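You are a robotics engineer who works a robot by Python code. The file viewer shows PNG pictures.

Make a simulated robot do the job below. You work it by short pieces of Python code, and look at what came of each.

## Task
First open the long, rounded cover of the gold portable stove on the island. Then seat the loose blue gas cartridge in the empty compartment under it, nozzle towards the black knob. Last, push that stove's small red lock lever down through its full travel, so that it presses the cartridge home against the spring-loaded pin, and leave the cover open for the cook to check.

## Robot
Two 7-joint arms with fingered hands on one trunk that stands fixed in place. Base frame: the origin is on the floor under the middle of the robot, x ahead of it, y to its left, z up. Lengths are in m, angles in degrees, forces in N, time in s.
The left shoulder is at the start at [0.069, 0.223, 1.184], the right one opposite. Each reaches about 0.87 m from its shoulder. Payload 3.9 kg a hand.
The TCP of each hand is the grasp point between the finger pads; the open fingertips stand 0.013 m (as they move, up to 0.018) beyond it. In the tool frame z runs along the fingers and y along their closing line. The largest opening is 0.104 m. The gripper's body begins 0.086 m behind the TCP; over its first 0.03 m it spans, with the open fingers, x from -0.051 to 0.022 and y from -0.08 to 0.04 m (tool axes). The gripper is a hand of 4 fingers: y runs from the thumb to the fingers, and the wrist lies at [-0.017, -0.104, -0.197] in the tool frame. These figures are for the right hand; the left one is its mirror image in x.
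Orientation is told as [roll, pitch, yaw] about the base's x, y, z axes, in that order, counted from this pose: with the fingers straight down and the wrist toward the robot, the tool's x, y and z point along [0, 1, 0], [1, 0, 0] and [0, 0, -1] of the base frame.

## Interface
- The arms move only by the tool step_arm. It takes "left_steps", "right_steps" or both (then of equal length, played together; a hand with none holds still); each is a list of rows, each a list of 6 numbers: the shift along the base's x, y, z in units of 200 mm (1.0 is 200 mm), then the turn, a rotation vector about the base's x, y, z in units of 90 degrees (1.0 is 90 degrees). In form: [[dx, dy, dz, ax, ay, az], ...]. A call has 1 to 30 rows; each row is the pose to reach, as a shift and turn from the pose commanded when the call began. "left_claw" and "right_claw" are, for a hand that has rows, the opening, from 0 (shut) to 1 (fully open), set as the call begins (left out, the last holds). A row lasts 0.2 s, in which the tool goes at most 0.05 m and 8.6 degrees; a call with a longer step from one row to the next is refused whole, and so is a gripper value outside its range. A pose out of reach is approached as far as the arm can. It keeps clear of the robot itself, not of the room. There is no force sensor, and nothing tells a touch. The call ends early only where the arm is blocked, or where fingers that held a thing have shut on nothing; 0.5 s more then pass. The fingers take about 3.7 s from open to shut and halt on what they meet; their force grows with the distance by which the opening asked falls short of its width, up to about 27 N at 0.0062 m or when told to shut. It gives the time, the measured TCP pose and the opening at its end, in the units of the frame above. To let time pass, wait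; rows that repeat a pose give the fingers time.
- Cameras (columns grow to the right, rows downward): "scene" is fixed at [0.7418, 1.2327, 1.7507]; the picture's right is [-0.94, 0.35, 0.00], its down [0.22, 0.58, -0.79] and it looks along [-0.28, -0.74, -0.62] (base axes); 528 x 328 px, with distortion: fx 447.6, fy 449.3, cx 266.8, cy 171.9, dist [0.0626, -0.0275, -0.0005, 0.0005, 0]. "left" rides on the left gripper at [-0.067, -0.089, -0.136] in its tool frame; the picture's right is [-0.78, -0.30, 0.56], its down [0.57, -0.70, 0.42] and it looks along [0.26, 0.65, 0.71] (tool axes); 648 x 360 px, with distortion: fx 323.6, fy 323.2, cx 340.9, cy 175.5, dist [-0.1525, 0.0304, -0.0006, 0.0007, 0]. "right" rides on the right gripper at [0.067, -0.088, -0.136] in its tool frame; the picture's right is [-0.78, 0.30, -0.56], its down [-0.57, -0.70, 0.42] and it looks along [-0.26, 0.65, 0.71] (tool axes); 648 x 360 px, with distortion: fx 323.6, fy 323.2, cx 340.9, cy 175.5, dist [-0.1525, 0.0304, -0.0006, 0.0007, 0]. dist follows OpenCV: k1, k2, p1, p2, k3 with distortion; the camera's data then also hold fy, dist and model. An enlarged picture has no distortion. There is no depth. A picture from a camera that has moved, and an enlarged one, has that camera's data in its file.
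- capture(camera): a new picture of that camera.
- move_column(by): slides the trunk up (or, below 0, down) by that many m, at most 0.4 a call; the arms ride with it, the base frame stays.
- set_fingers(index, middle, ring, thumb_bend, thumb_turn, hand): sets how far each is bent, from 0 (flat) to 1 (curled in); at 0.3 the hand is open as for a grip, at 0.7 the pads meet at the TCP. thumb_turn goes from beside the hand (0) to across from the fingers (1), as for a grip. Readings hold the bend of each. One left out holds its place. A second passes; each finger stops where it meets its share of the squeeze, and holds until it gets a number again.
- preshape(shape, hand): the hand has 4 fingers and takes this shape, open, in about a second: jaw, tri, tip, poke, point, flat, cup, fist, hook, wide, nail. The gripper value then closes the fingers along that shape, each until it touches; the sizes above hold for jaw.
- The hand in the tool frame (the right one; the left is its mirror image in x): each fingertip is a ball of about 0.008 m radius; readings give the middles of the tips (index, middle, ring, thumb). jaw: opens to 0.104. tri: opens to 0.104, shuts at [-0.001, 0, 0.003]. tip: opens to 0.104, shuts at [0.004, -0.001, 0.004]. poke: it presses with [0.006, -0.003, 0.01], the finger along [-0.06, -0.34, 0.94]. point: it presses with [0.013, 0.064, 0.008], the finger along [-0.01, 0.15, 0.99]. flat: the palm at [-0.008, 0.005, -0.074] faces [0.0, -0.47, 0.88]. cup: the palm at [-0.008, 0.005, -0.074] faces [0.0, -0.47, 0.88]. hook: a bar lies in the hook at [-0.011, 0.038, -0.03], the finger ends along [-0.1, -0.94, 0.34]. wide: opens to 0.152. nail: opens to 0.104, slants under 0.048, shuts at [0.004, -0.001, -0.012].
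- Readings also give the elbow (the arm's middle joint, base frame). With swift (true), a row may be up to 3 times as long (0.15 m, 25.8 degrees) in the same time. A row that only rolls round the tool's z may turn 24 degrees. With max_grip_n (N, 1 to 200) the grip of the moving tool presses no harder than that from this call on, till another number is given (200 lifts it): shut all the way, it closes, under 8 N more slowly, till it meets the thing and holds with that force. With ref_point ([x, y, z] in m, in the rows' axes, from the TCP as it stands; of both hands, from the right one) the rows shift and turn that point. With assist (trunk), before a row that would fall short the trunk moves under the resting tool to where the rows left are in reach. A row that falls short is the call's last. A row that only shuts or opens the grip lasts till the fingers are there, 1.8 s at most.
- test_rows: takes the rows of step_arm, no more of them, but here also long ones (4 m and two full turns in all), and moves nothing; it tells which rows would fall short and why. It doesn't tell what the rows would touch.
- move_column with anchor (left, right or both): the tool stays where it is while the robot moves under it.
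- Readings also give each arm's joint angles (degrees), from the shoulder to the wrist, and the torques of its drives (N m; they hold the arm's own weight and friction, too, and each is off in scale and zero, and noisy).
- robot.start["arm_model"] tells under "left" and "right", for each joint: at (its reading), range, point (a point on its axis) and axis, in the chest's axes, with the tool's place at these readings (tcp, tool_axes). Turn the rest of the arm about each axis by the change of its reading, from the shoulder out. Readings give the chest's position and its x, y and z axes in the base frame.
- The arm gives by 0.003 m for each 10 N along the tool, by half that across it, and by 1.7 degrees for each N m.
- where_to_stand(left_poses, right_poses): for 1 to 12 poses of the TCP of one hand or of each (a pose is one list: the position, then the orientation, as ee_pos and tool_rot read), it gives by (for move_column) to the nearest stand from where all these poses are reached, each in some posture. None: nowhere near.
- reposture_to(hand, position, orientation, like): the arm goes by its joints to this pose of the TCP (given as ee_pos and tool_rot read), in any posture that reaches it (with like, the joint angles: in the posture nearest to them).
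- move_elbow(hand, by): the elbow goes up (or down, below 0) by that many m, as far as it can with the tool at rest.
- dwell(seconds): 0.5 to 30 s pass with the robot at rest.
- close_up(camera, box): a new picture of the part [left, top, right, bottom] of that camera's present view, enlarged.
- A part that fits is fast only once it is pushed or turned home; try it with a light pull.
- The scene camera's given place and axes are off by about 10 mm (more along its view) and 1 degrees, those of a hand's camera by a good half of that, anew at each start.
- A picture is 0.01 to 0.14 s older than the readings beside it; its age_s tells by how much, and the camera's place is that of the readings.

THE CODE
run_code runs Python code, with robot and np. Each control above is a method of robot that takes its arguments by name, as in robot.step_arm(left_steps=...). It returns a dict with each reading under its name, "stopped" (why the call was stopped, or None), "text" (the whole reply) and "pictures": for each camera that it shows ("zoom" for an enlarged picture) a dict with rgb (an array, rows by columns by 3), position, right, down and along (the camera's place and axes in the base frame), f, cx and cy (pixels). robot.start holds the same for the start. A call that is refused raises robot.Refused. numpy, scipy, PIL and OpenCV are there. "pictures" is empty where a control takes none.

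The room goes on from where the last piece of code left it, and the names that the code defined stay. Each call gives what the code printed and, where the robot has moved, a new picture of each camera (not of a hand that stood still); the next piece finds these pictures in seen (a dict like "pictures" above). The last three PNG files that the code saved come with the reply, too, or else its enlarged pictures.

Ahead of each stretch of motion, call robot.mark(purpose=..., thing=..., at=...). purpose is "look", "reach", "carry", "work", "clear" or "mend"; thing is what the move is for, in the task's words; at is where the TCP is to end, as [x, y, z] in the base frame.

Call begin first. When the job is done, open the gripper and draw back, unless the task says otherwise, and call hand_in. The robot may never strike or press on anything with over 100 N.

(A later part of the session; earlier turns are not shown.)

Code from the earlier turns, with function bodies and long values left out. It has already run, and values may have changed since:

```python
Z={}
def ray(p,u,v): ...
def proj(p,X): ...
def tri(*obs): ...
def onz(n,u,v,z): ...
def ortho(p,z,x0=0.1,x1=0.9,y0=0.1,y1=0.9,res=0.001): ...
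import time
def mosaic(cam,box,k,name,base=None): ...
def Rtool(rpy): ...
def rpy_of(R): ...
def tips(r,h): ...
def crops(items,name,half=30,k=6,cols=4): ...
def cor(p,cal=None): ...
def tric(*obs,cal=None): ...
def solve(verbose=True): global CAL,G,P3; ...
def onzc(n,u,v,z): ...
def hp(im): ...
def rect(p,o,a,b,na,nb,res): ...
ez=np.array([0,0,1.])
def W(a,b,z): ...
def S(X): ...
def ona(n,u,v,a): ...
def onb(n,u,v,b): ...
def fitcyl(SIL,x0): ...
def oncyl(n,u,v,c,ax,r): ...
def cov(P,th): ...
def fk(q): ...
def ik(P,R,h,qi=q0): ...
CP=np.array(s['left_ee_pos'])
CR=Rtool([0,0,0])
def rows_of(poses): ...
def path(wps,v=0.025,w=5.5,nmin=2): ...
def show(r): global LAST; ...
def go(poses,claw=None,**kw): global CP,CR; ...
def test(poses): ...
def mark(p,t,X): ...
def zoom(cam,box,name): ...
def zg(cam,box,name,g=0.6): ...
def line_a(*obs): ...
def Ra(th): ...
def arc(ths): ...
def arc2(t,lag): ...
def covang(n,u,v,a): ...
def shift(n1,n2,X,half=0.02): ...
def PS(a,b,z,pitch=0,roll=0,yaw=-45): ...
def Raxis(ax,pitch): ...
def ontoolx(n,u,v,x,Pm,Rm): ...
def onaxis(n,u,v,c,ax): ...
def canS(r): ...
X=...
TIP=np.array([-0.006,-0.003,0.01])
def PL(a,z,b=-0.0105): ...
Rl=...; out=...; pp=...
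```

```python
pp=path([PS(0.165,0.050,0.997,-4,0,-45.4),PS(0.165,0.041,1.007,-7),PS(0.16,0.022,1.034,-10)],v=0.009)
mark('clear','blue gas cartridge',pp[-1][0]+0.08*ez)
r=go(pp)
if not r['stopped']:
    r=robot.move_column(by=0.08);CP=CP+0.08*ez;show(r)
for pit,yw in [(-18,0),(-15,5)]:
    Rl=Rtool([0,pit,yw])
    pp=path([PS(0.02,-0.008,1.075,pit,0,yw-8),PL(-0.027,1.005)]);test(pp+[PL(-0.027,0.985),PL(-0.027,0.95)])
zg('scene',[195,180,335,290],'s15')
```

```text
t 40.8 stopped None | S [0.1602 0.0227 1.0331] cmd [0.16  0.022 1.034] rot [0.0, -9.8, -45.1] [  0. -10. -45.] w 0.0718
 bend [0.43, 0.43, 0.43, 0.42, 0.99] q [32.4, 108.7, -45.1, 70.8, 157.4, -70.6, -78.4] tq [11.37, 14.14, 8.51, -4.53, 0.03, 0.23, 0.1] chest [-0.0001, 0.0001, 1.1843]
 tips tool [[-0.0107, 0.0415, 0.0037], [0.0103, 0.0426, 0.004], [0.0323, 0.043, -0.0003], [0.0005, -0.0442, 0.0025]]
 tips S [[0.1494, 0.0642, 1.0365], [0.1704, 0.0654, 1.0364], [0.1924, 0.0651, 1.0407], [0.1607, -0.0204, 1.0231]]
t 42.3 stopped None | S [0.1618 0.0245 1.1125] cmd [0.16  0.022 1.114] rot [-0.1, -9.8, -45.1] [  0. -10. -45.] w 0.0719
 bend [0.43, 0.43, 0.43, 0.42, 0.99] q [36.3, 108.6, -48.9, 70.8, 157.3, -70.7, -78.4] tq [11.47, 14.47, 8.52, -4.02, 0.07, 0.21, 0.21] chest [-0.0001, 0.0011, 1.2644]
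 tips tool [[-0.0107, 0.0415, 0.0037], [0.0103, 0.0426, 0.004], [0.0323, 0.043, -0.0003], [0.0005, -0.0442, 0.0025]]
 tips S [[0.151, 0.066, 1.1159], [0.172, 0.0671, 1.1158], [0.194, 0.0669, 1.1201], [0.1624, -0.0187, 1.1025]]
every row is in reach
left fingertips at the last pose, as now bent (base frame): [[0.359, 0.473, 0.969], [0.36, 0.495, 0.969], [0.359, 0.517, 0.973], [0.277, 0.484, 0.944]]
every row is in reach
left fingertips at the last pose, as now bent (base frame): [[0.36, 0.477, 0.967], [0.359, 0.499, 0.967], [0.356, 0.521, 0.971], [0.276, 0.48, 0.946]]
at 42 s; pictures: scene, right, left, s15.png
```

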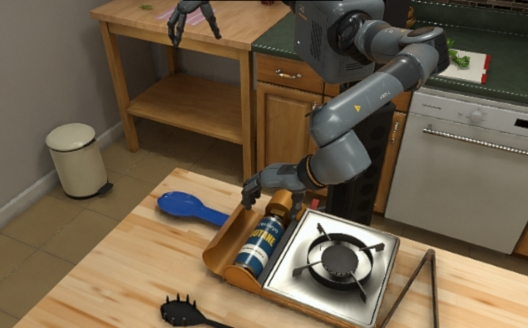

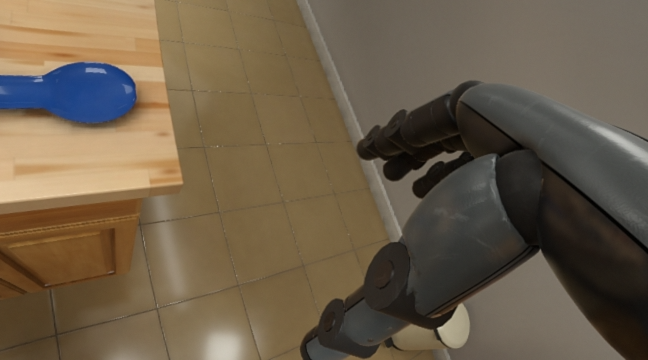

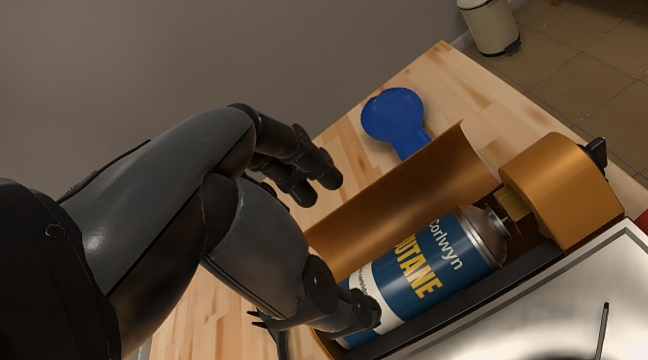

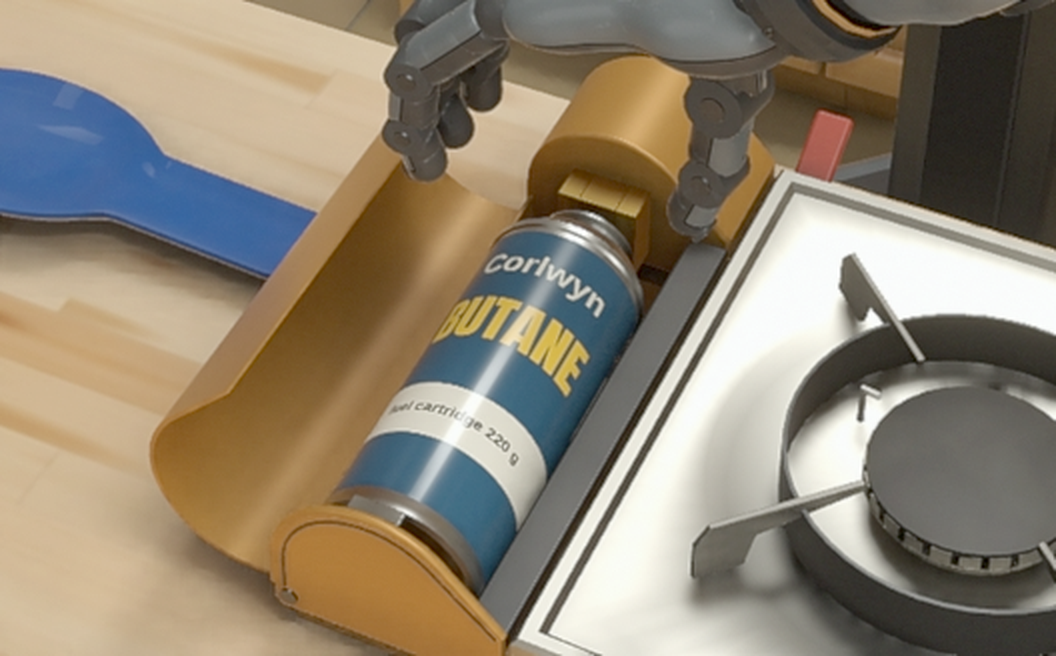

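```python
Rl=Rtool([0,-18,0])
mark('reach','red lock lever',PL(-0.024,0.985)[0])
r=robot.preshape(shape='poke',hand='left');show(r)
TIP=np.array([-0.006,-0.0003,0.0025])
pp=path([PS(0.01,-0.008,1.07,-17,0,-7),PL(-0.024,1.002)],v=0.022)
r=go(pp)
zg('left',[270,180,432,270],'l16');zg('scene',[270,165,358,220],'s16')
```

```text
t 43.9 stopped None | S [0.1626 0.0238 1.1137] cmd [0.16  0.022 1.114] rot [0.0, -9.8, -45.1] [  0. -10. -45.] w 0.0
 bend [0.59, 0.92, 0.93, 0.0, 0.79] q [36.3, 108.6, -48.9, 70.8, 157.3, -70.7, -78.4] tq [10.68, 14.47, 8.19, -4.33, 0.12, 0.33, 0.12] chest [-0.0006, 0.001, 1.2644]
 tips tool [[-0.0078, 0.0149, 0.0072], [0.0105, -0.0026, -0.0439], [0.0306, -0.0069, -0.0509], [-0.0261, 0.0237, -0.0131]]
 tips S [[0.1548, 0.0397, 1.1091], [0.1732, 0.0137, 1.1565], [0.1933, 0.0083, 1.1627], [0.1365, 0.0448, 1.1306]]
t 48.8 stopped None | S [-0.0188 -0.0146  1.0028] cmd [-0.0201 -0.0151  1.0045] rot [0.1, -18.0, -0.1] [ -0. -18.  -0.] w 0.0
 bend [0.87, 0.93, 0.95, 1.0, 0.81] q [-43.2, 19.2, 44.3, 141.3, 66.4, -60.3, -20.9] tq [-2.36, 5.68, 5.25, 5.32, -0.5, 0.9, 0.15] chest [-0.0006, 0.0007, 1.2645]
 tips tool [[-0.0052, -0.0326, -0.0278], [0.01, -0.0042, -0.046], [0.0294, -0.0076, -0.0539], [-0.0185, 0.0159, -0.0411]]
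 tips S [[-0.0505, -0.0389, 1.0192], [-0.0246, -0.0345, 1.0453], [-0.0149, -0.0522, 1.0518], [-0.0302, 0.0003, 1.0468]]
at 49 s; pictures: scene, left, l16.png, s16.png
```

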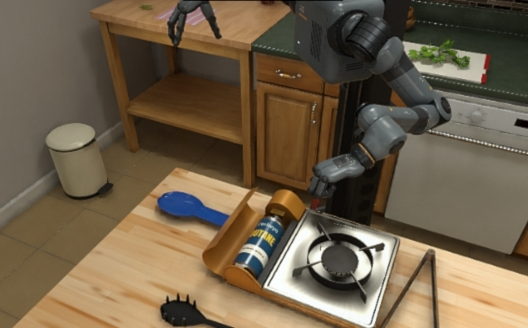

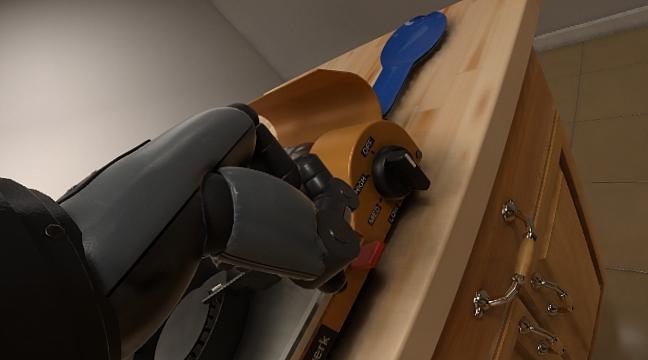

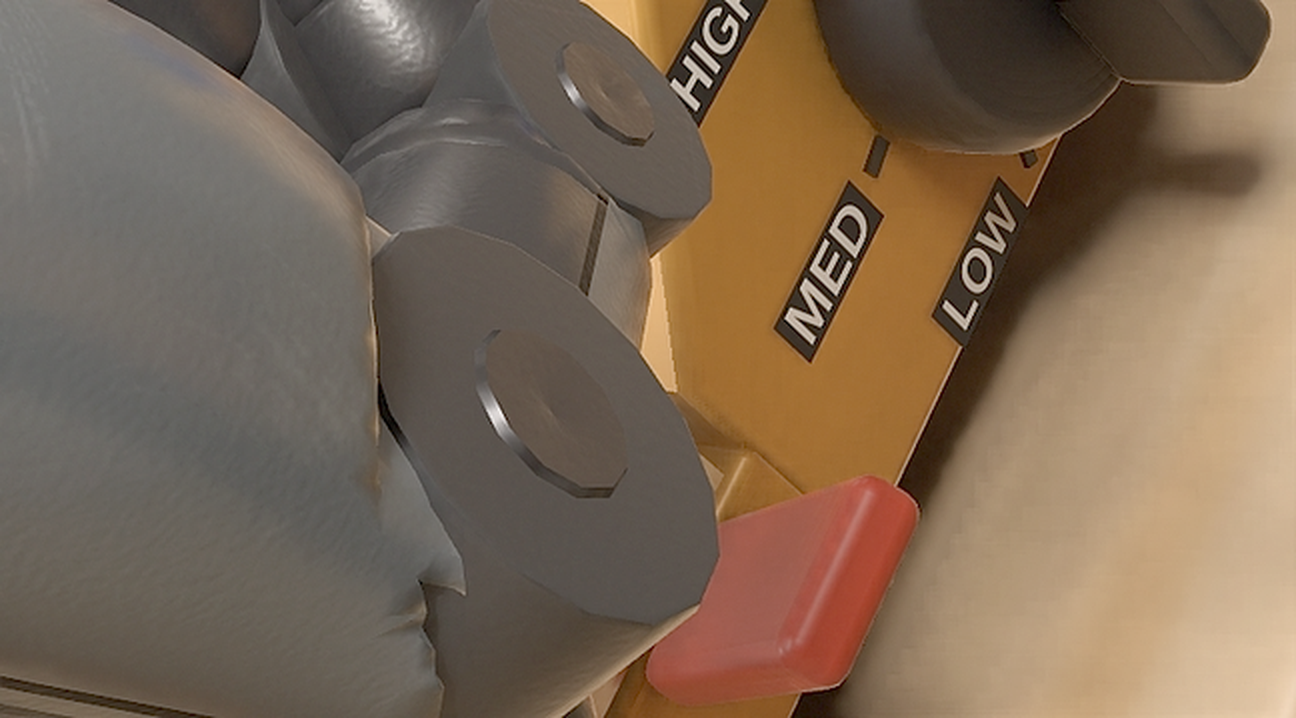

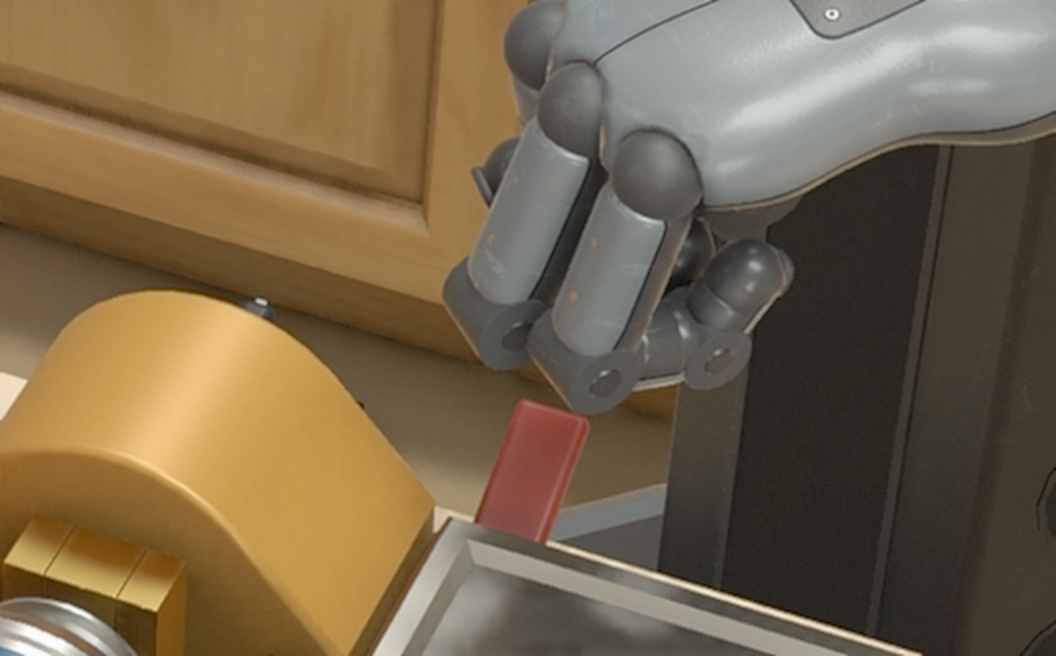

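```python
print(r['text'])
zg('left',[200,100,470,310],'l16b',0.5)
zg('scene',[285,145,373,205],'s16b',0.5)
```

```text
time_s: 48.8
left_ee_pos: [0.3191, 0.4866, 1.0028]
left_tool_rot: [0.1, -18.0, -0.1]
left_width: 0.0
left_shape: poke
left_bend: [0.87, 0.93, 0.95, 1.0, 0.81]
left_fingertips: [[-0.0052, -0.0326, -0.0278], [0.01, -0.0042, -0.046], [0.0294, -0.0076, -0.0539], [-0.0185, 0.0159, -0.0411]]
left_joint angles: [-43.2, 19.2, 44.3, 141.3, 66.4, -60.3, -20.9]
left_joint torques: [-2.36, 5.68, 5.25, 5.32, -0.5, 0.9, 0.15]
left_elbow: [-0.1256, 0.3176, 1.0643]
right_ee_pos: [0.4911, 0.0417, 1.2651]
right_tool_rot: [0.0, 0.0, 0.0]
right_width: 0.1038
right_shape: jaw
right_bend: [0.3, 0.3, 0.3, 0.3, 0.98]
right_fingertips: [[0.0125, 0.0594, 0.003], [-0.0117, 0.0599, 0.004], [-0.0353, 0.0604, 0.0009], [0.0002, -0.061, 0.0009]]
right_joint angles: [98.8, 44.5, -55.6, 98.4, -107.4, 99.7, -109.2]
right_joint torques: [12.15, 4.26, 8.7, -2.7, -0.11, -0.37, 0.1]
right_elbow: [0.3535, -0.302, 1.3754]
left joints allow a turn about the tool's z of: [200.0, -10.0]
trunk travel left (down, up): [-0.717, 0.223]
chest position: [-0.0006, 0.0007, 1.2645]
chest axes: [[1.0, 0.0, -0.0001], [0.0, 1.0, 0.0], [0.0001, 0.0, 1.0]]
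at 49 s; pictures: l16b.png, s16b.png
```

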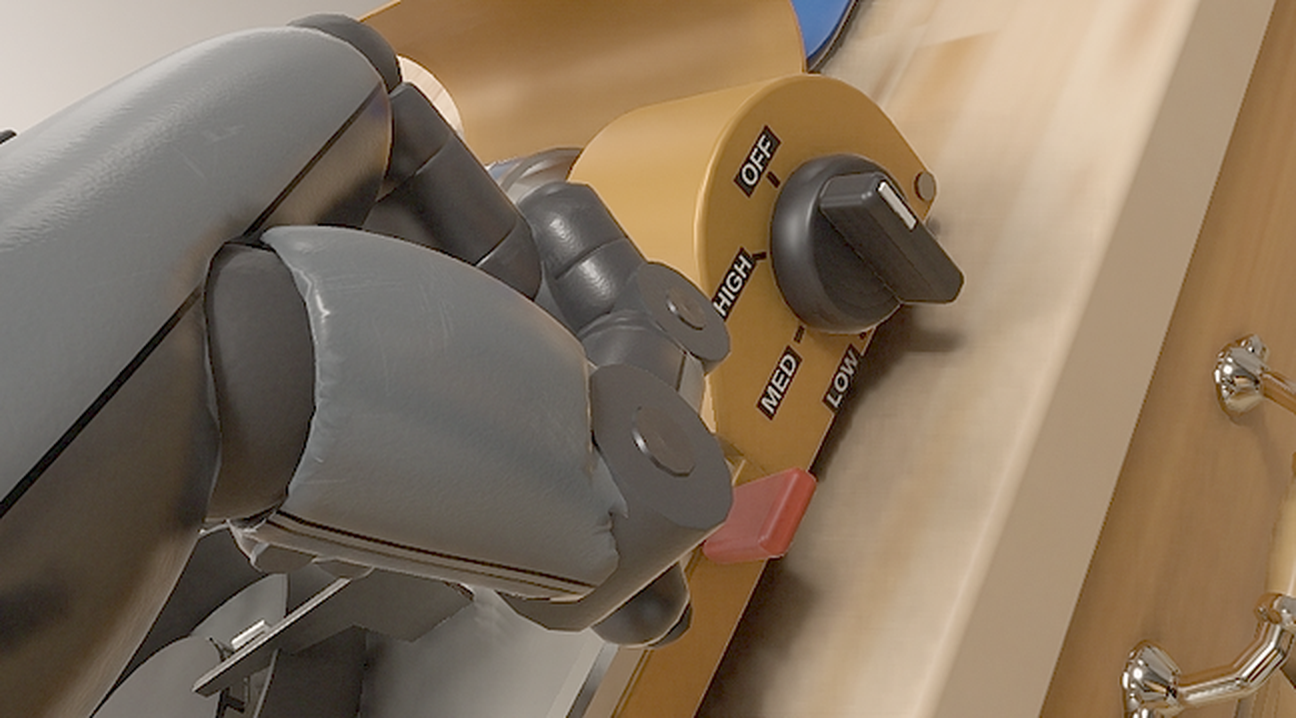

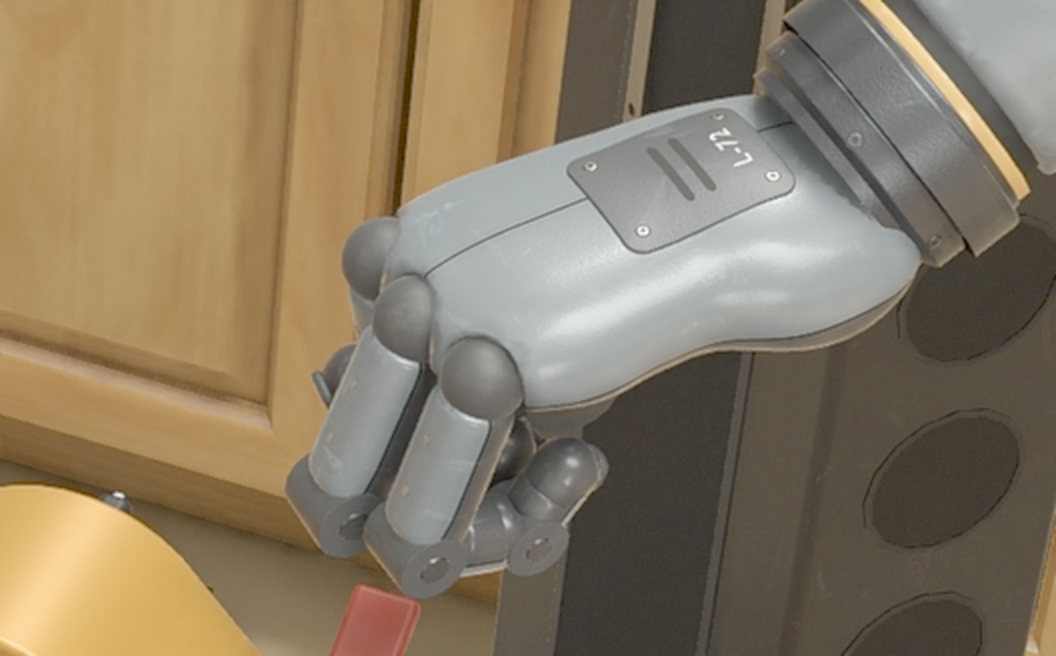

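```python
mark('mend','red lock lever',CP)
r=robot.set_fingers(index=0.7,thumb_bend=0.3,thumb_turn=0.6,hand='left');show(r)
zg('left',[200,100,470,310],'l17',0.5)
```

```text
t 50.1 stopped None | S [-0.0185 -0.0147  1.0028] cmd [-0.0201 -0.0151  1.0045] rot [0.0, -18.0, 0.0] [ -0. -18.  -0.] w 0.0369
 bend [0.78, 0.93, 0.95, 0.44, 0.59] q [-43.2, 19.4, 44.3, 141.3, 66.5, -60.4, -20.9] tq [-2.51, 5.46, 4.91, 5.44, -0.55, 0.91, 0.15] chest [-0.0006, 0.0008, 1.2645]
 tips tool [[-0.006, -0.0067, -0.0096], [0.01, -0.0042, -0.046], [0.0294, -0.0076, -0.0539], [-0.0539, -0.0279, -0.0097]]
 tips S [[-0.0294, -0.0171, 1.0099], [-0.0243, -0.0347, 1.0453], [-0.0146, -0.0524, 1.0517], [-0.0775, 0.0025, 1.0034]]
at 50 s; pictures: scene, left, l17.png
```

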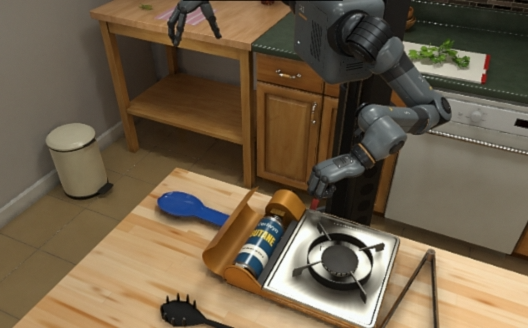

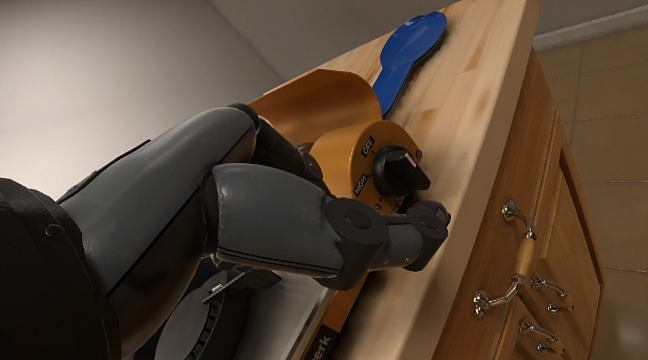

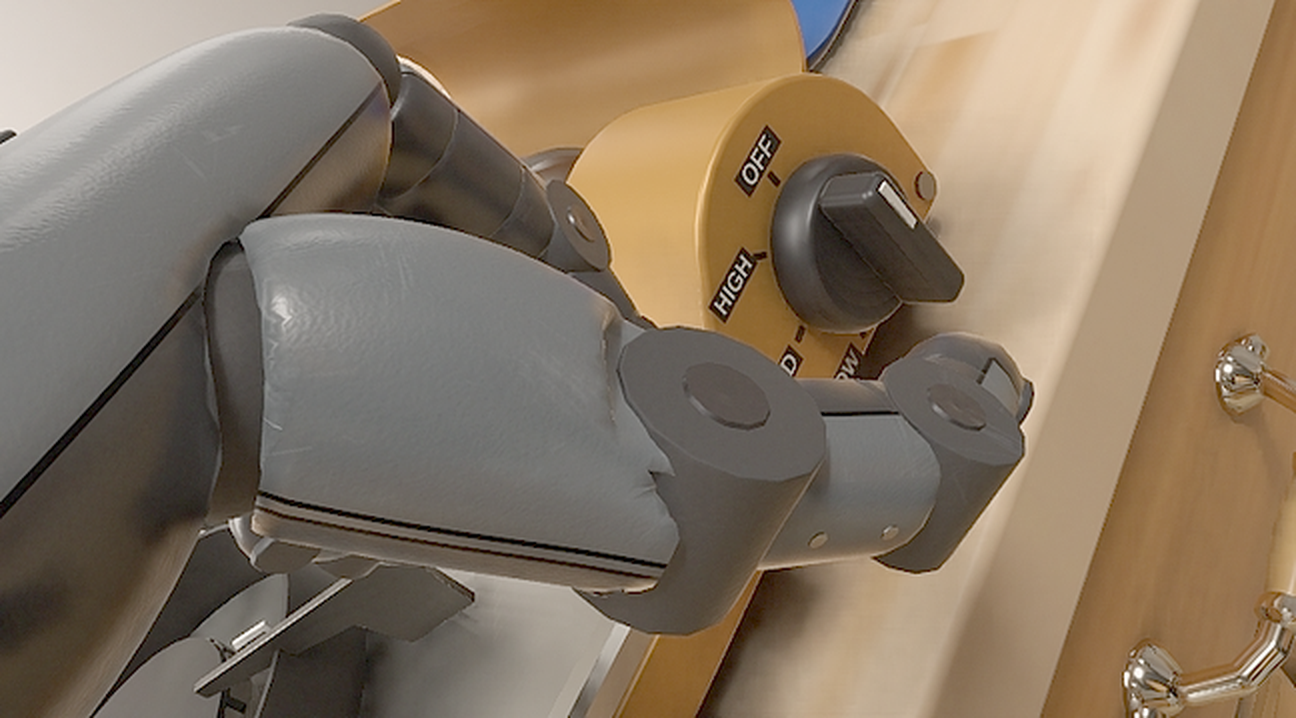

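```python
r=robot.set_fingers(index=0.68,thumb_bend=0.2,thumb_turn=0.95,hand='left');show(r)
time.sleep(2)
test([(CP,CR)])
zg('left',[240,140,456,260],'l18',0.5)
```

```text
t 51.4 stopped None | S [-0.0185 -0.0147  1.0028] cmd [-0.0201 -0.0151  1.0045] rot [0.0, -18.0, 0.0] [ -0. -18.  -0.] w 0.0592
 bend [0.72, 0.93, 0.95, 0.3, 0.86] q [-43.2, 19.4, 44.3, 141.3, 66.5, -60.4, -20.9] tq [-2.5, 5.18, 5.19, 5.25, -0.59, 0.88, 0.16] chest [-0.0006, 0.0008, 1.2645]
 tips tool [[-0.0069, 0.0048, 0.001], [0.01, -0.0042, -0.046], [0.0294, -0.0076, -0.0539], [-0.0168, -0.0692, -0.002]]
 tips S [[-0.02, -0.0064, 1.0033], [-0.0243, -0.0347, 1.0453], [-0.0146, -0.0524, 1.0517], [-0.0774, -0.0498, 0.9833]]
every row is in reach
left fingertips at the last pose, as now bent (base frame): [[0.325, 0.479, 1.005], [0.301, 0.497, 1.047], [0.296, 0.516, 1.053], [0.253, 0.469, 0.985]]
at 51 s; pictures: scene, left, l18.png
```

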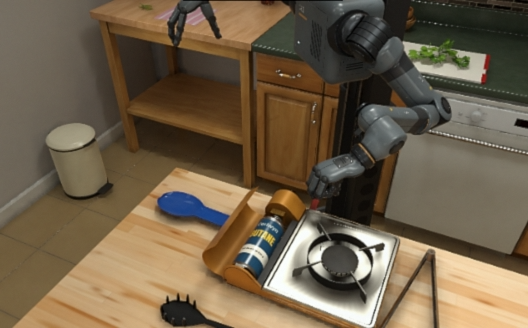

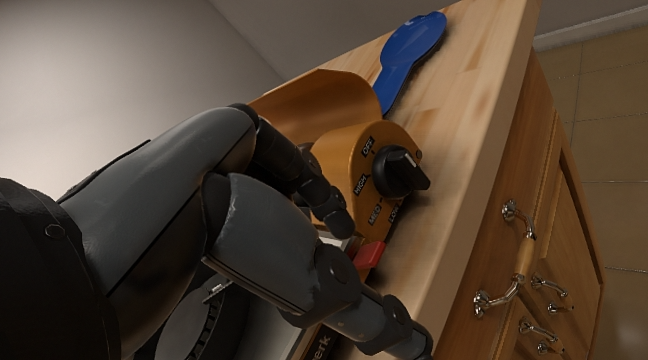

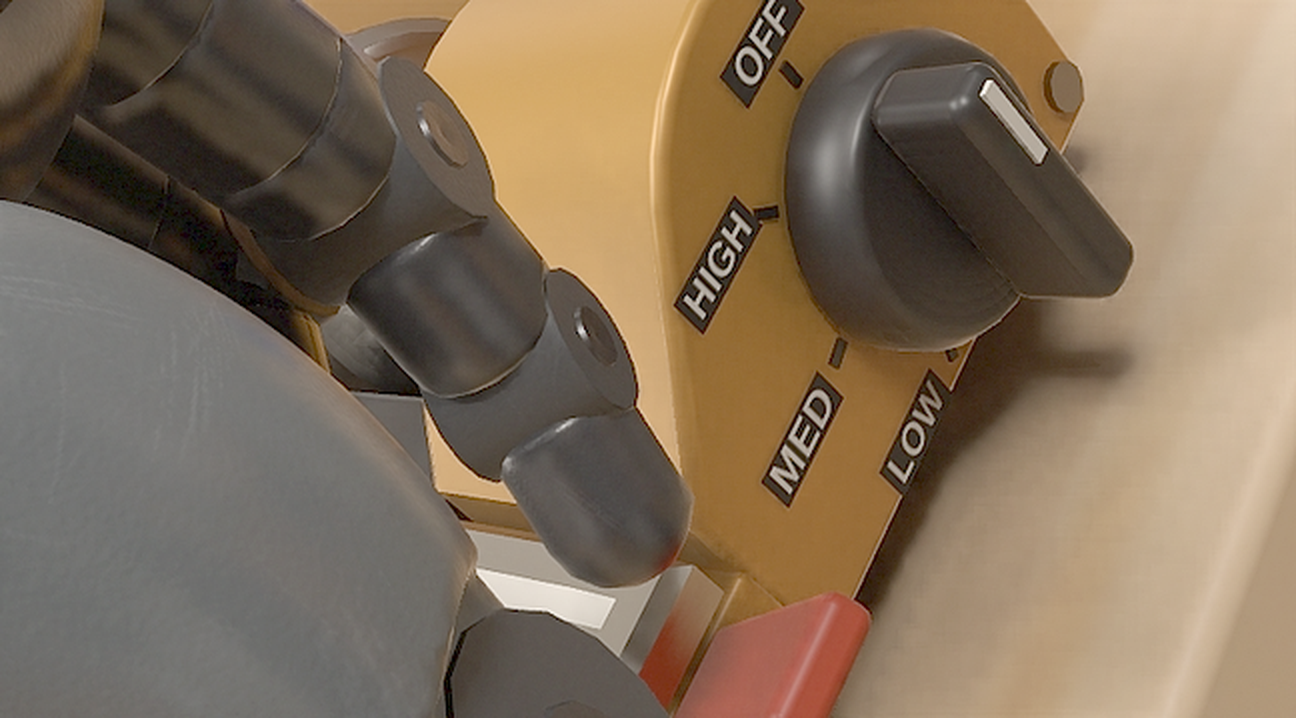

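```python
for nm,ob in {'tip o':[('L0',892,1067),('L1',1287,915),('l16',868/2,486/2)],'tip i':[('L0',886,1110),('L1',1351,985),('l16',785/2,648/2)]}.items():
    X=tric(*ob);print(nm,S(X[0]),X[1])
TIP=np.array([-0.0072,0.008,0.003])
mark('reach','red lock lever',PL(-0.0245,0.9905)[0])
r=go(path([PL(-0.0245,0.9905)],v=0.006))
zg('left',[280,190,442,280],'l19',0.5);zg('scene',[270,165,358,220],'s19')
```

```text
tip o [-0.0322 -0.0037  0.9841] [0.0006, 0.0006, 0.0003]
tip i [-0.0322 -0.0168  0.9842] [0.0009, 0.0011, 0.001]
t 52.5 stopped None | S [-0.0239 -0.0192  0.9905] cmd [-0.0254 -0.0216  0.9909] rot [0.0, -18.1, -0.1] [  0. -18.  -0.] w 0.0629
 bend [0.68, 0.93, 0.95, 0.26, 0.92] q [-44.4, 17.6, 43.5, 140.8, 66.8, -59.1, -23.6] tq [-2.78, 5.49, 5.0, 5.52, -0.57, 0.85, 0.23] chest [-0.0005, 0.0009, 1.2645]
 tips tool [[-0.0077, 0.01, 0.0038], [0.01, -0.0042, -0.046], [0.0294, -0.0076, -0.0539], [-0.0092, -0.0668, -0.0014]]
 tips S [[-0.0218, -0.0062, 0.99], [-0.0297, -0.0392, 1.0329], [-0.02, -0.057, 1.0394], [-0.0755, -0.058, 0.9711]]
at 52 s; pictures: scene, left, l19.png, s19.png
```

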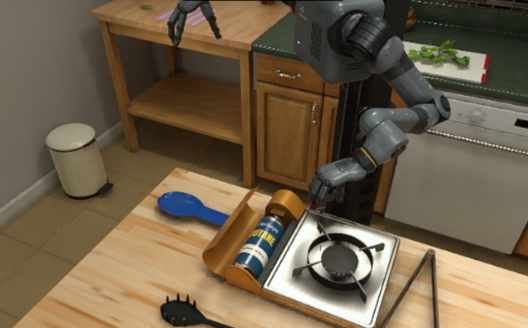

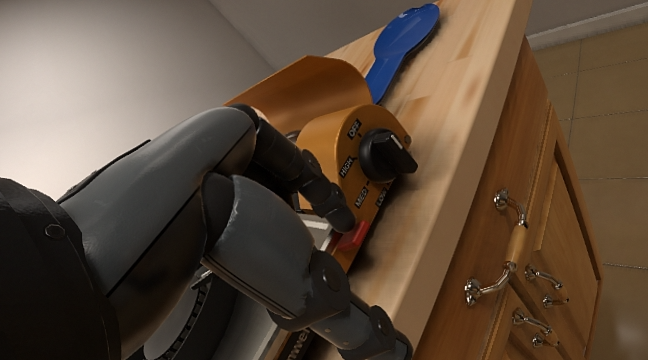

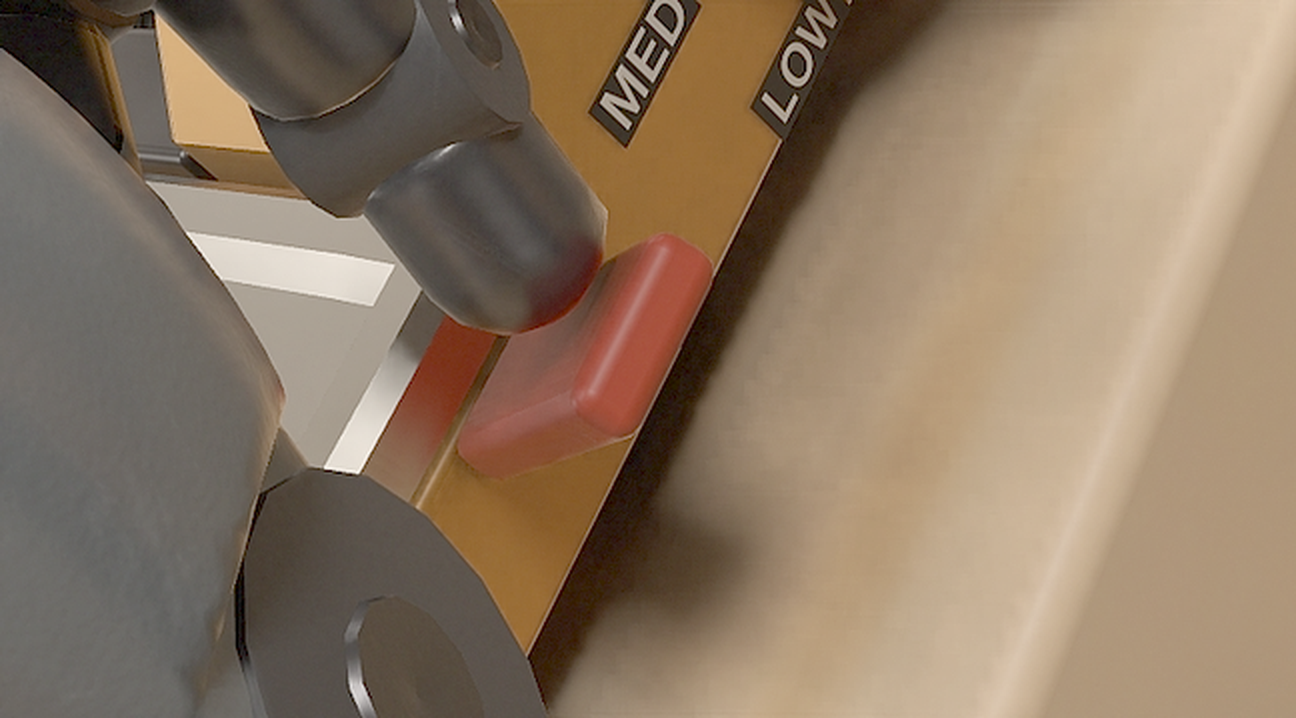

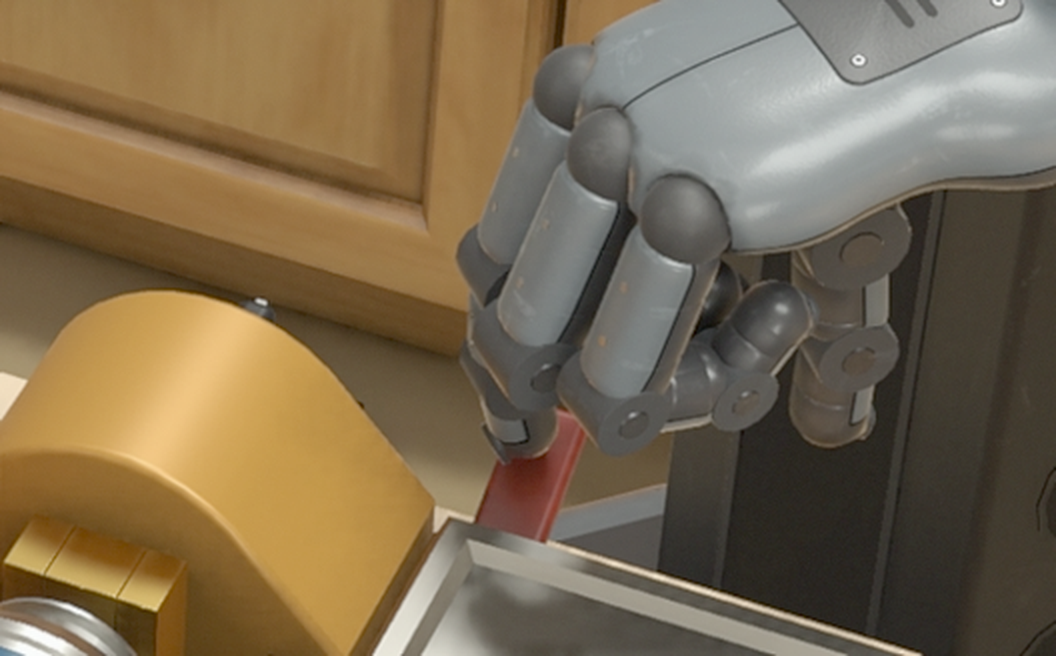

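```python
OFF=CP-tips(r,'left')[0]
def PF(a,z,b=-0.0103): return (W(a,b,z)+OFF,Rl)
pp=[PF(-0.0235,0.9895),PF(-0.0245,0.987),PF(-0.026,0.9835),PF(-0.0275,0.980),PF(-0.0285,0.9765),PF(-0.029,0.973)]
mark('work','red lock lever',pp[-1][0])
r=go(pp)
zg('left',[280,190,442,280],'l20',0.5);zg('scene',[195,180,335,290],'s20')
```

```text
t 54.2 stopped None | S [-0.0316 -0.0245  0.975 ] cmd [-0.0326 -0.0257  0.9739] rot [0.0, -18.2, -0.1] [  0. -18.   0.] w 0.0612
 bend [0.69, 0.93, 0.95, 0.23, 0.92] q [-45.7, 15.4, 42.1, 140.3, 67.0, -57.6, -26.5] tq [-4.94, 3.69, 4.02, 4.55, -0.55, 0.3, 0.01] chest [0.0002, 0.0002, 1.2634]
 tips tool [[-0.0076, 0.0092, 0.0045], [0.01, -0.0042, -0.046], [0.0294, -0.0076, -0.0539], [-0.0092, -0.0668, -0.0014]]
 tips S [[-0.0298, -0.012, 0.9736], [-0.0375, -0.0446, 1.0174], [-0.0278, -0.0623, 1.0238], [-0.0832, -0.0633, 0.9555]]
at 54 s; pictures: scene, left, l20.png, s20.png
```

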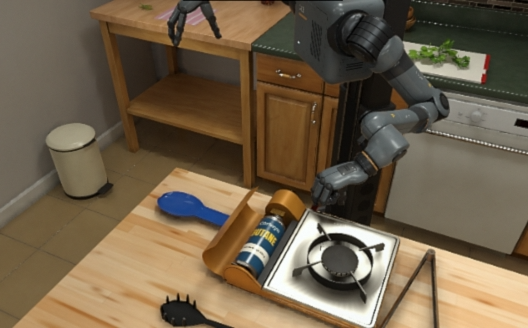

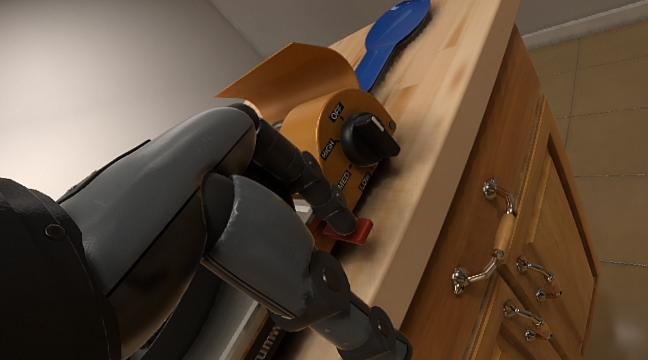

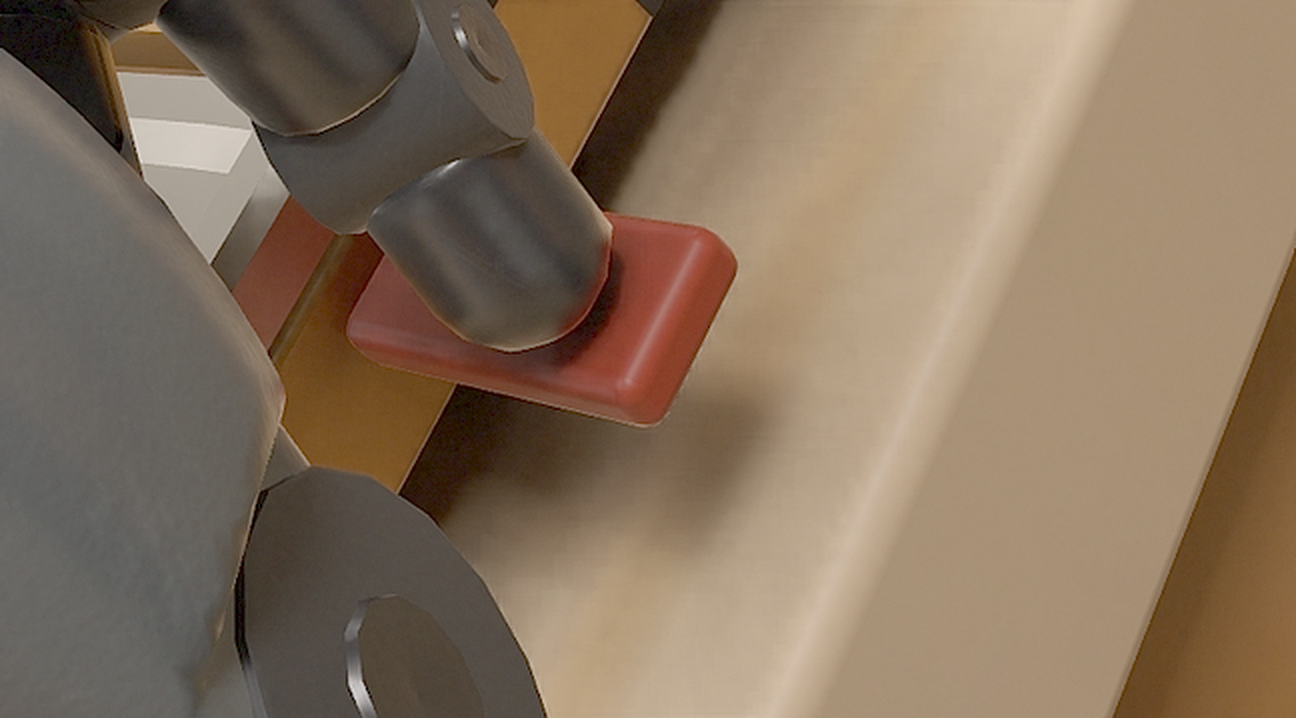

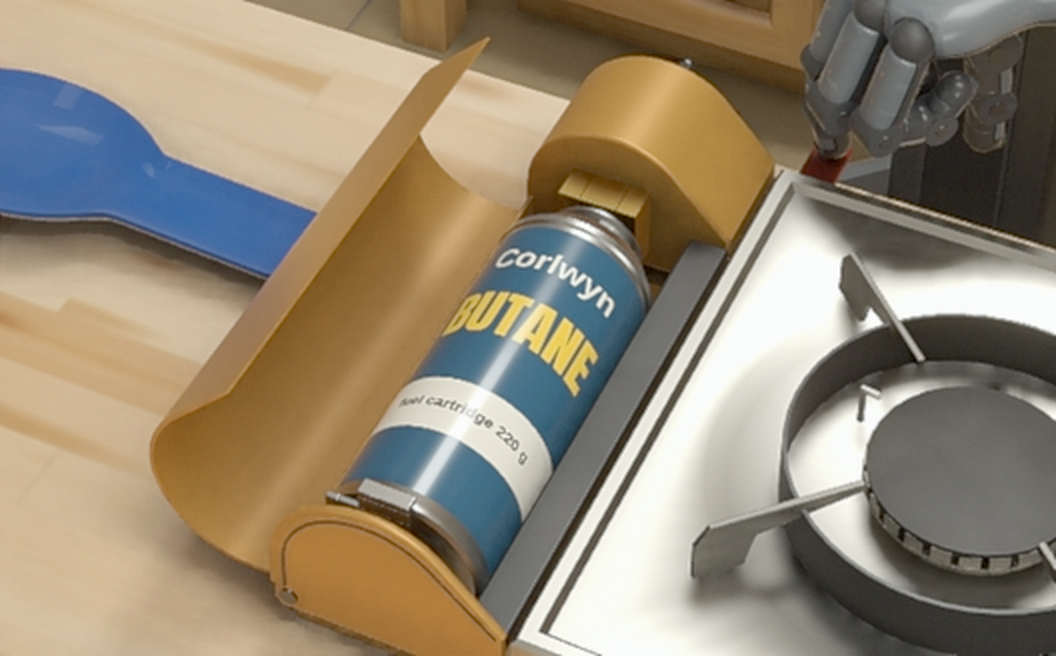

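```python
TQ0=np.mean([[-2.78,5.49,5.0,5.52,-0.57,0.85,0.23],[-2.5,5.18,5.19,5.25,-0.59,0.88,0.16],[-2.51,5.46,4.91,5.44,-0.55,0.91,0.15]],0)
def force(r):
    q=np.array(r['left_joint angles']);J=np.array([(fk(q+0.01*e)[0]-fk(q)[0])/np.radians(0.01) for e in np.eye(7)])
    return -np.linalg.lstsq(J,np.array(r['left_joint torques'])-TQ0,rcond=None)[0]
print(force(r),onb('l20',623/2,387/2,-0.0168),onb('l20',357/2,322/2,-0.0168),'before',onb('l19',582/2,396/2,-0.0168),onb('l19',466/2,436/2,-0.0168))
pp=[PF(-0.029,0.9705,-0.010),PF(-0.029,0.968,-0.0097),PF(-0.029,0.966,-0.0095)]
mark('work','red lock lever',pp[-1][0])
r=go(pp);print(force(r))
zg('left',[280,190,442,280],'l21',0.5);zg('scene',[195,180,335,290],'s21')
```

```text
[5.0103 2.6675 2.2854] [-0.0354 -0.0168  0.9633] [-0.0045 -0.0168  0.9664] before [-0.0289 -0.0168  0.9803] [-0.0019 -0.0168  0.9669]
t 55.3 stopped None | S [-0.0317 -0.0238  0.9701] cmd [-0.0326 -0.0249  0.9669] rot [0.1, -18.2, -0.2] [  0. -18.   0.] w 0.0622
 bend [0.69, 0.93, 0.95, 0.23, 0.92] q [-45.6, 15.1, 41.3, 139.9, 66.3, -57.0, -27.1] tq [-3.66, 3.8, 2.74, 4.13, -0.55, 0.28, 0.13] chest [-0.0002, 0.0003, 1.2634]
 tips tool [[-0.0077, 0.0102, 0.0047], [0.01, -0.0042, -0.046], [0.0294, -0.0076, -0.0539], [-0.0092, -0.0668, -0.0014]]
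 tips S [[-0.0293, -0.0104, 0.9688], [-0.0376, -0.0438, 1.0125], [-0.0278, -0.0615, 1.019], [-0.0832, -0.0626, 0.9506]]
[-0.1258  2.2513  5.7866]
at 55 s; pictures: scene, left, l21.png, s21.png
```

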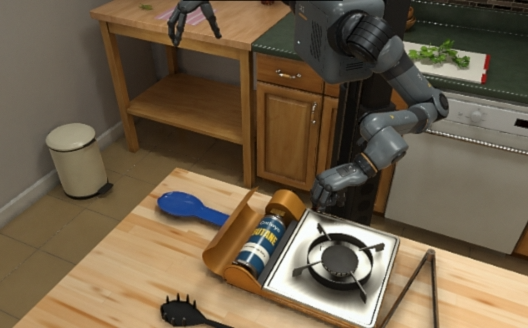

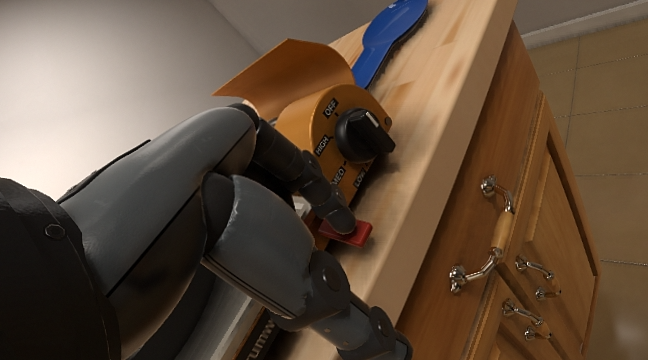

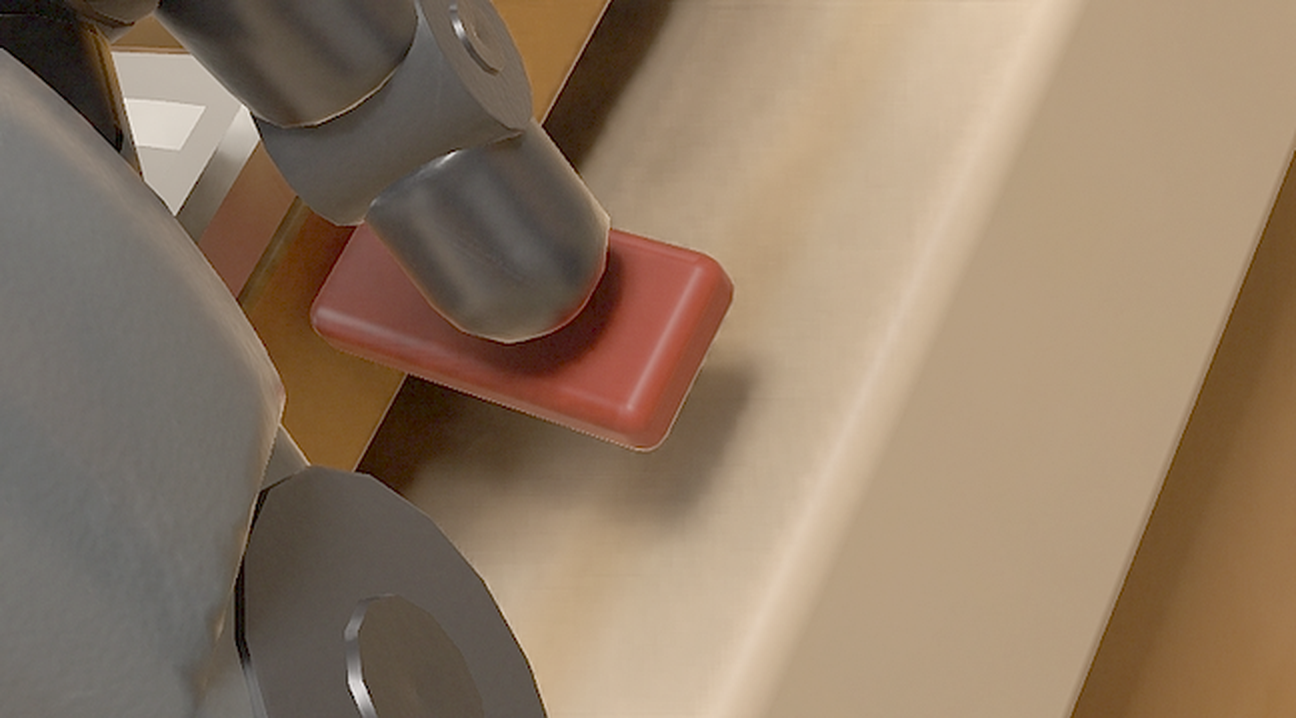

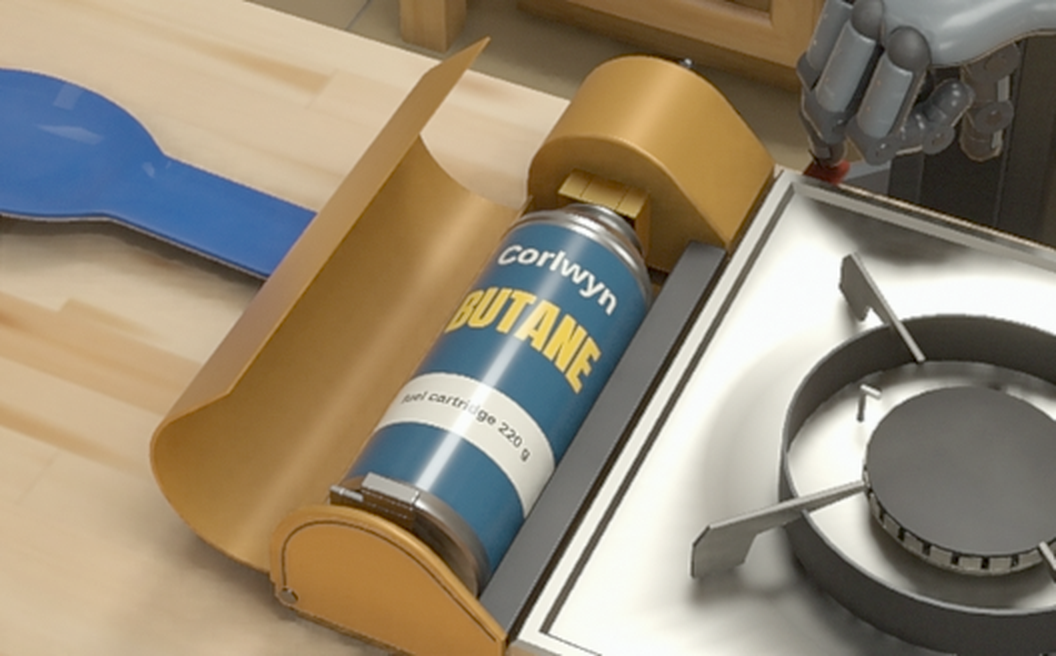

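```python
def lev(n,t,b):
    A=onb(n,t[0]/2,t[1]/2,-0.0168);B=onb(n,b[0]/2,b[1]/2,-0.0168);print(n,A,B,np.degrees(np.arctan2(A[2]-B[2],B[0]-A[0])))
lev('l21',(629,409),(321,313))
pp=[PF(-0.0287,0.964,-0.0095),PF(-0.0283,0.962,-0.0095)]
mark('work','red lock lever',pp[-1][0])
r=go(pp);print(force(r))
zg('left',[280,190,442,280],'l22',0.5);zg('scene',[195,180,335,290],'s22')
for n in('s20','s21','s22'):print(n,'can',shift('s15',n,W(0.15,0.05,1.008)),'stove',shift('s15',n,W(0.24,-0.02,0.977)))
```

```text
l21 [-0.0357 -0.0168  0.9543] [-0.0037 -0.0168  0.9619] -13.25440140507406
t 56.3 stopped None | S [-0.031  -0.0224  0.9673] cmd [-0.0319 -0.0249  0.9629] rot [0.2, -18.4, -0.2] [  0. -18.   0.] w 0.0621
 bend [0.69, 0.93, 0.95, 0.13, 0.92] q [-45.4, 15.0, 40.9, 139.5, 66.2, -56.7, -27.4] tq [-4.89, 3.87, 2.1, 2.24, -0.56, -0.12, -0.08] chest [-0.0013, -0.0005, 1.2635]
 tips tool [[-0.007, 0.0097, 0.0038], [0.01, -0.0042, -0.046], [0.0294, -0.0076, -0.0539], [-0.0088, -0.0679, -0.0015]]
 tips S [[-0.0287, -0.0101, 0.9667], [-0.0371, -0.0425, 1.0097], [-0.0274, -0.0602, 1.0161], [-0.083, -0.0623, 0.9473]]
[-0.333   1.1339 10.1906]
s20 can (array([-2.8498, -3.308 ]), 0.6645978576660156) stove (array([-0.0183, -0.0147]), 0.9763523796081542)
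s21 can (array([-4.868 , -3.4874]), 0.6400988620758057) stove (array([-0.0276, -0.0074]), 0.9851572830200195)
s22 can (array([-6.1803, -3.2871]), 0.50844743309021) stove (array([-0.0439,  0.0057]), 1.004054493331909)
at 56 s; pictures: scene, l22.png, s22.png
```

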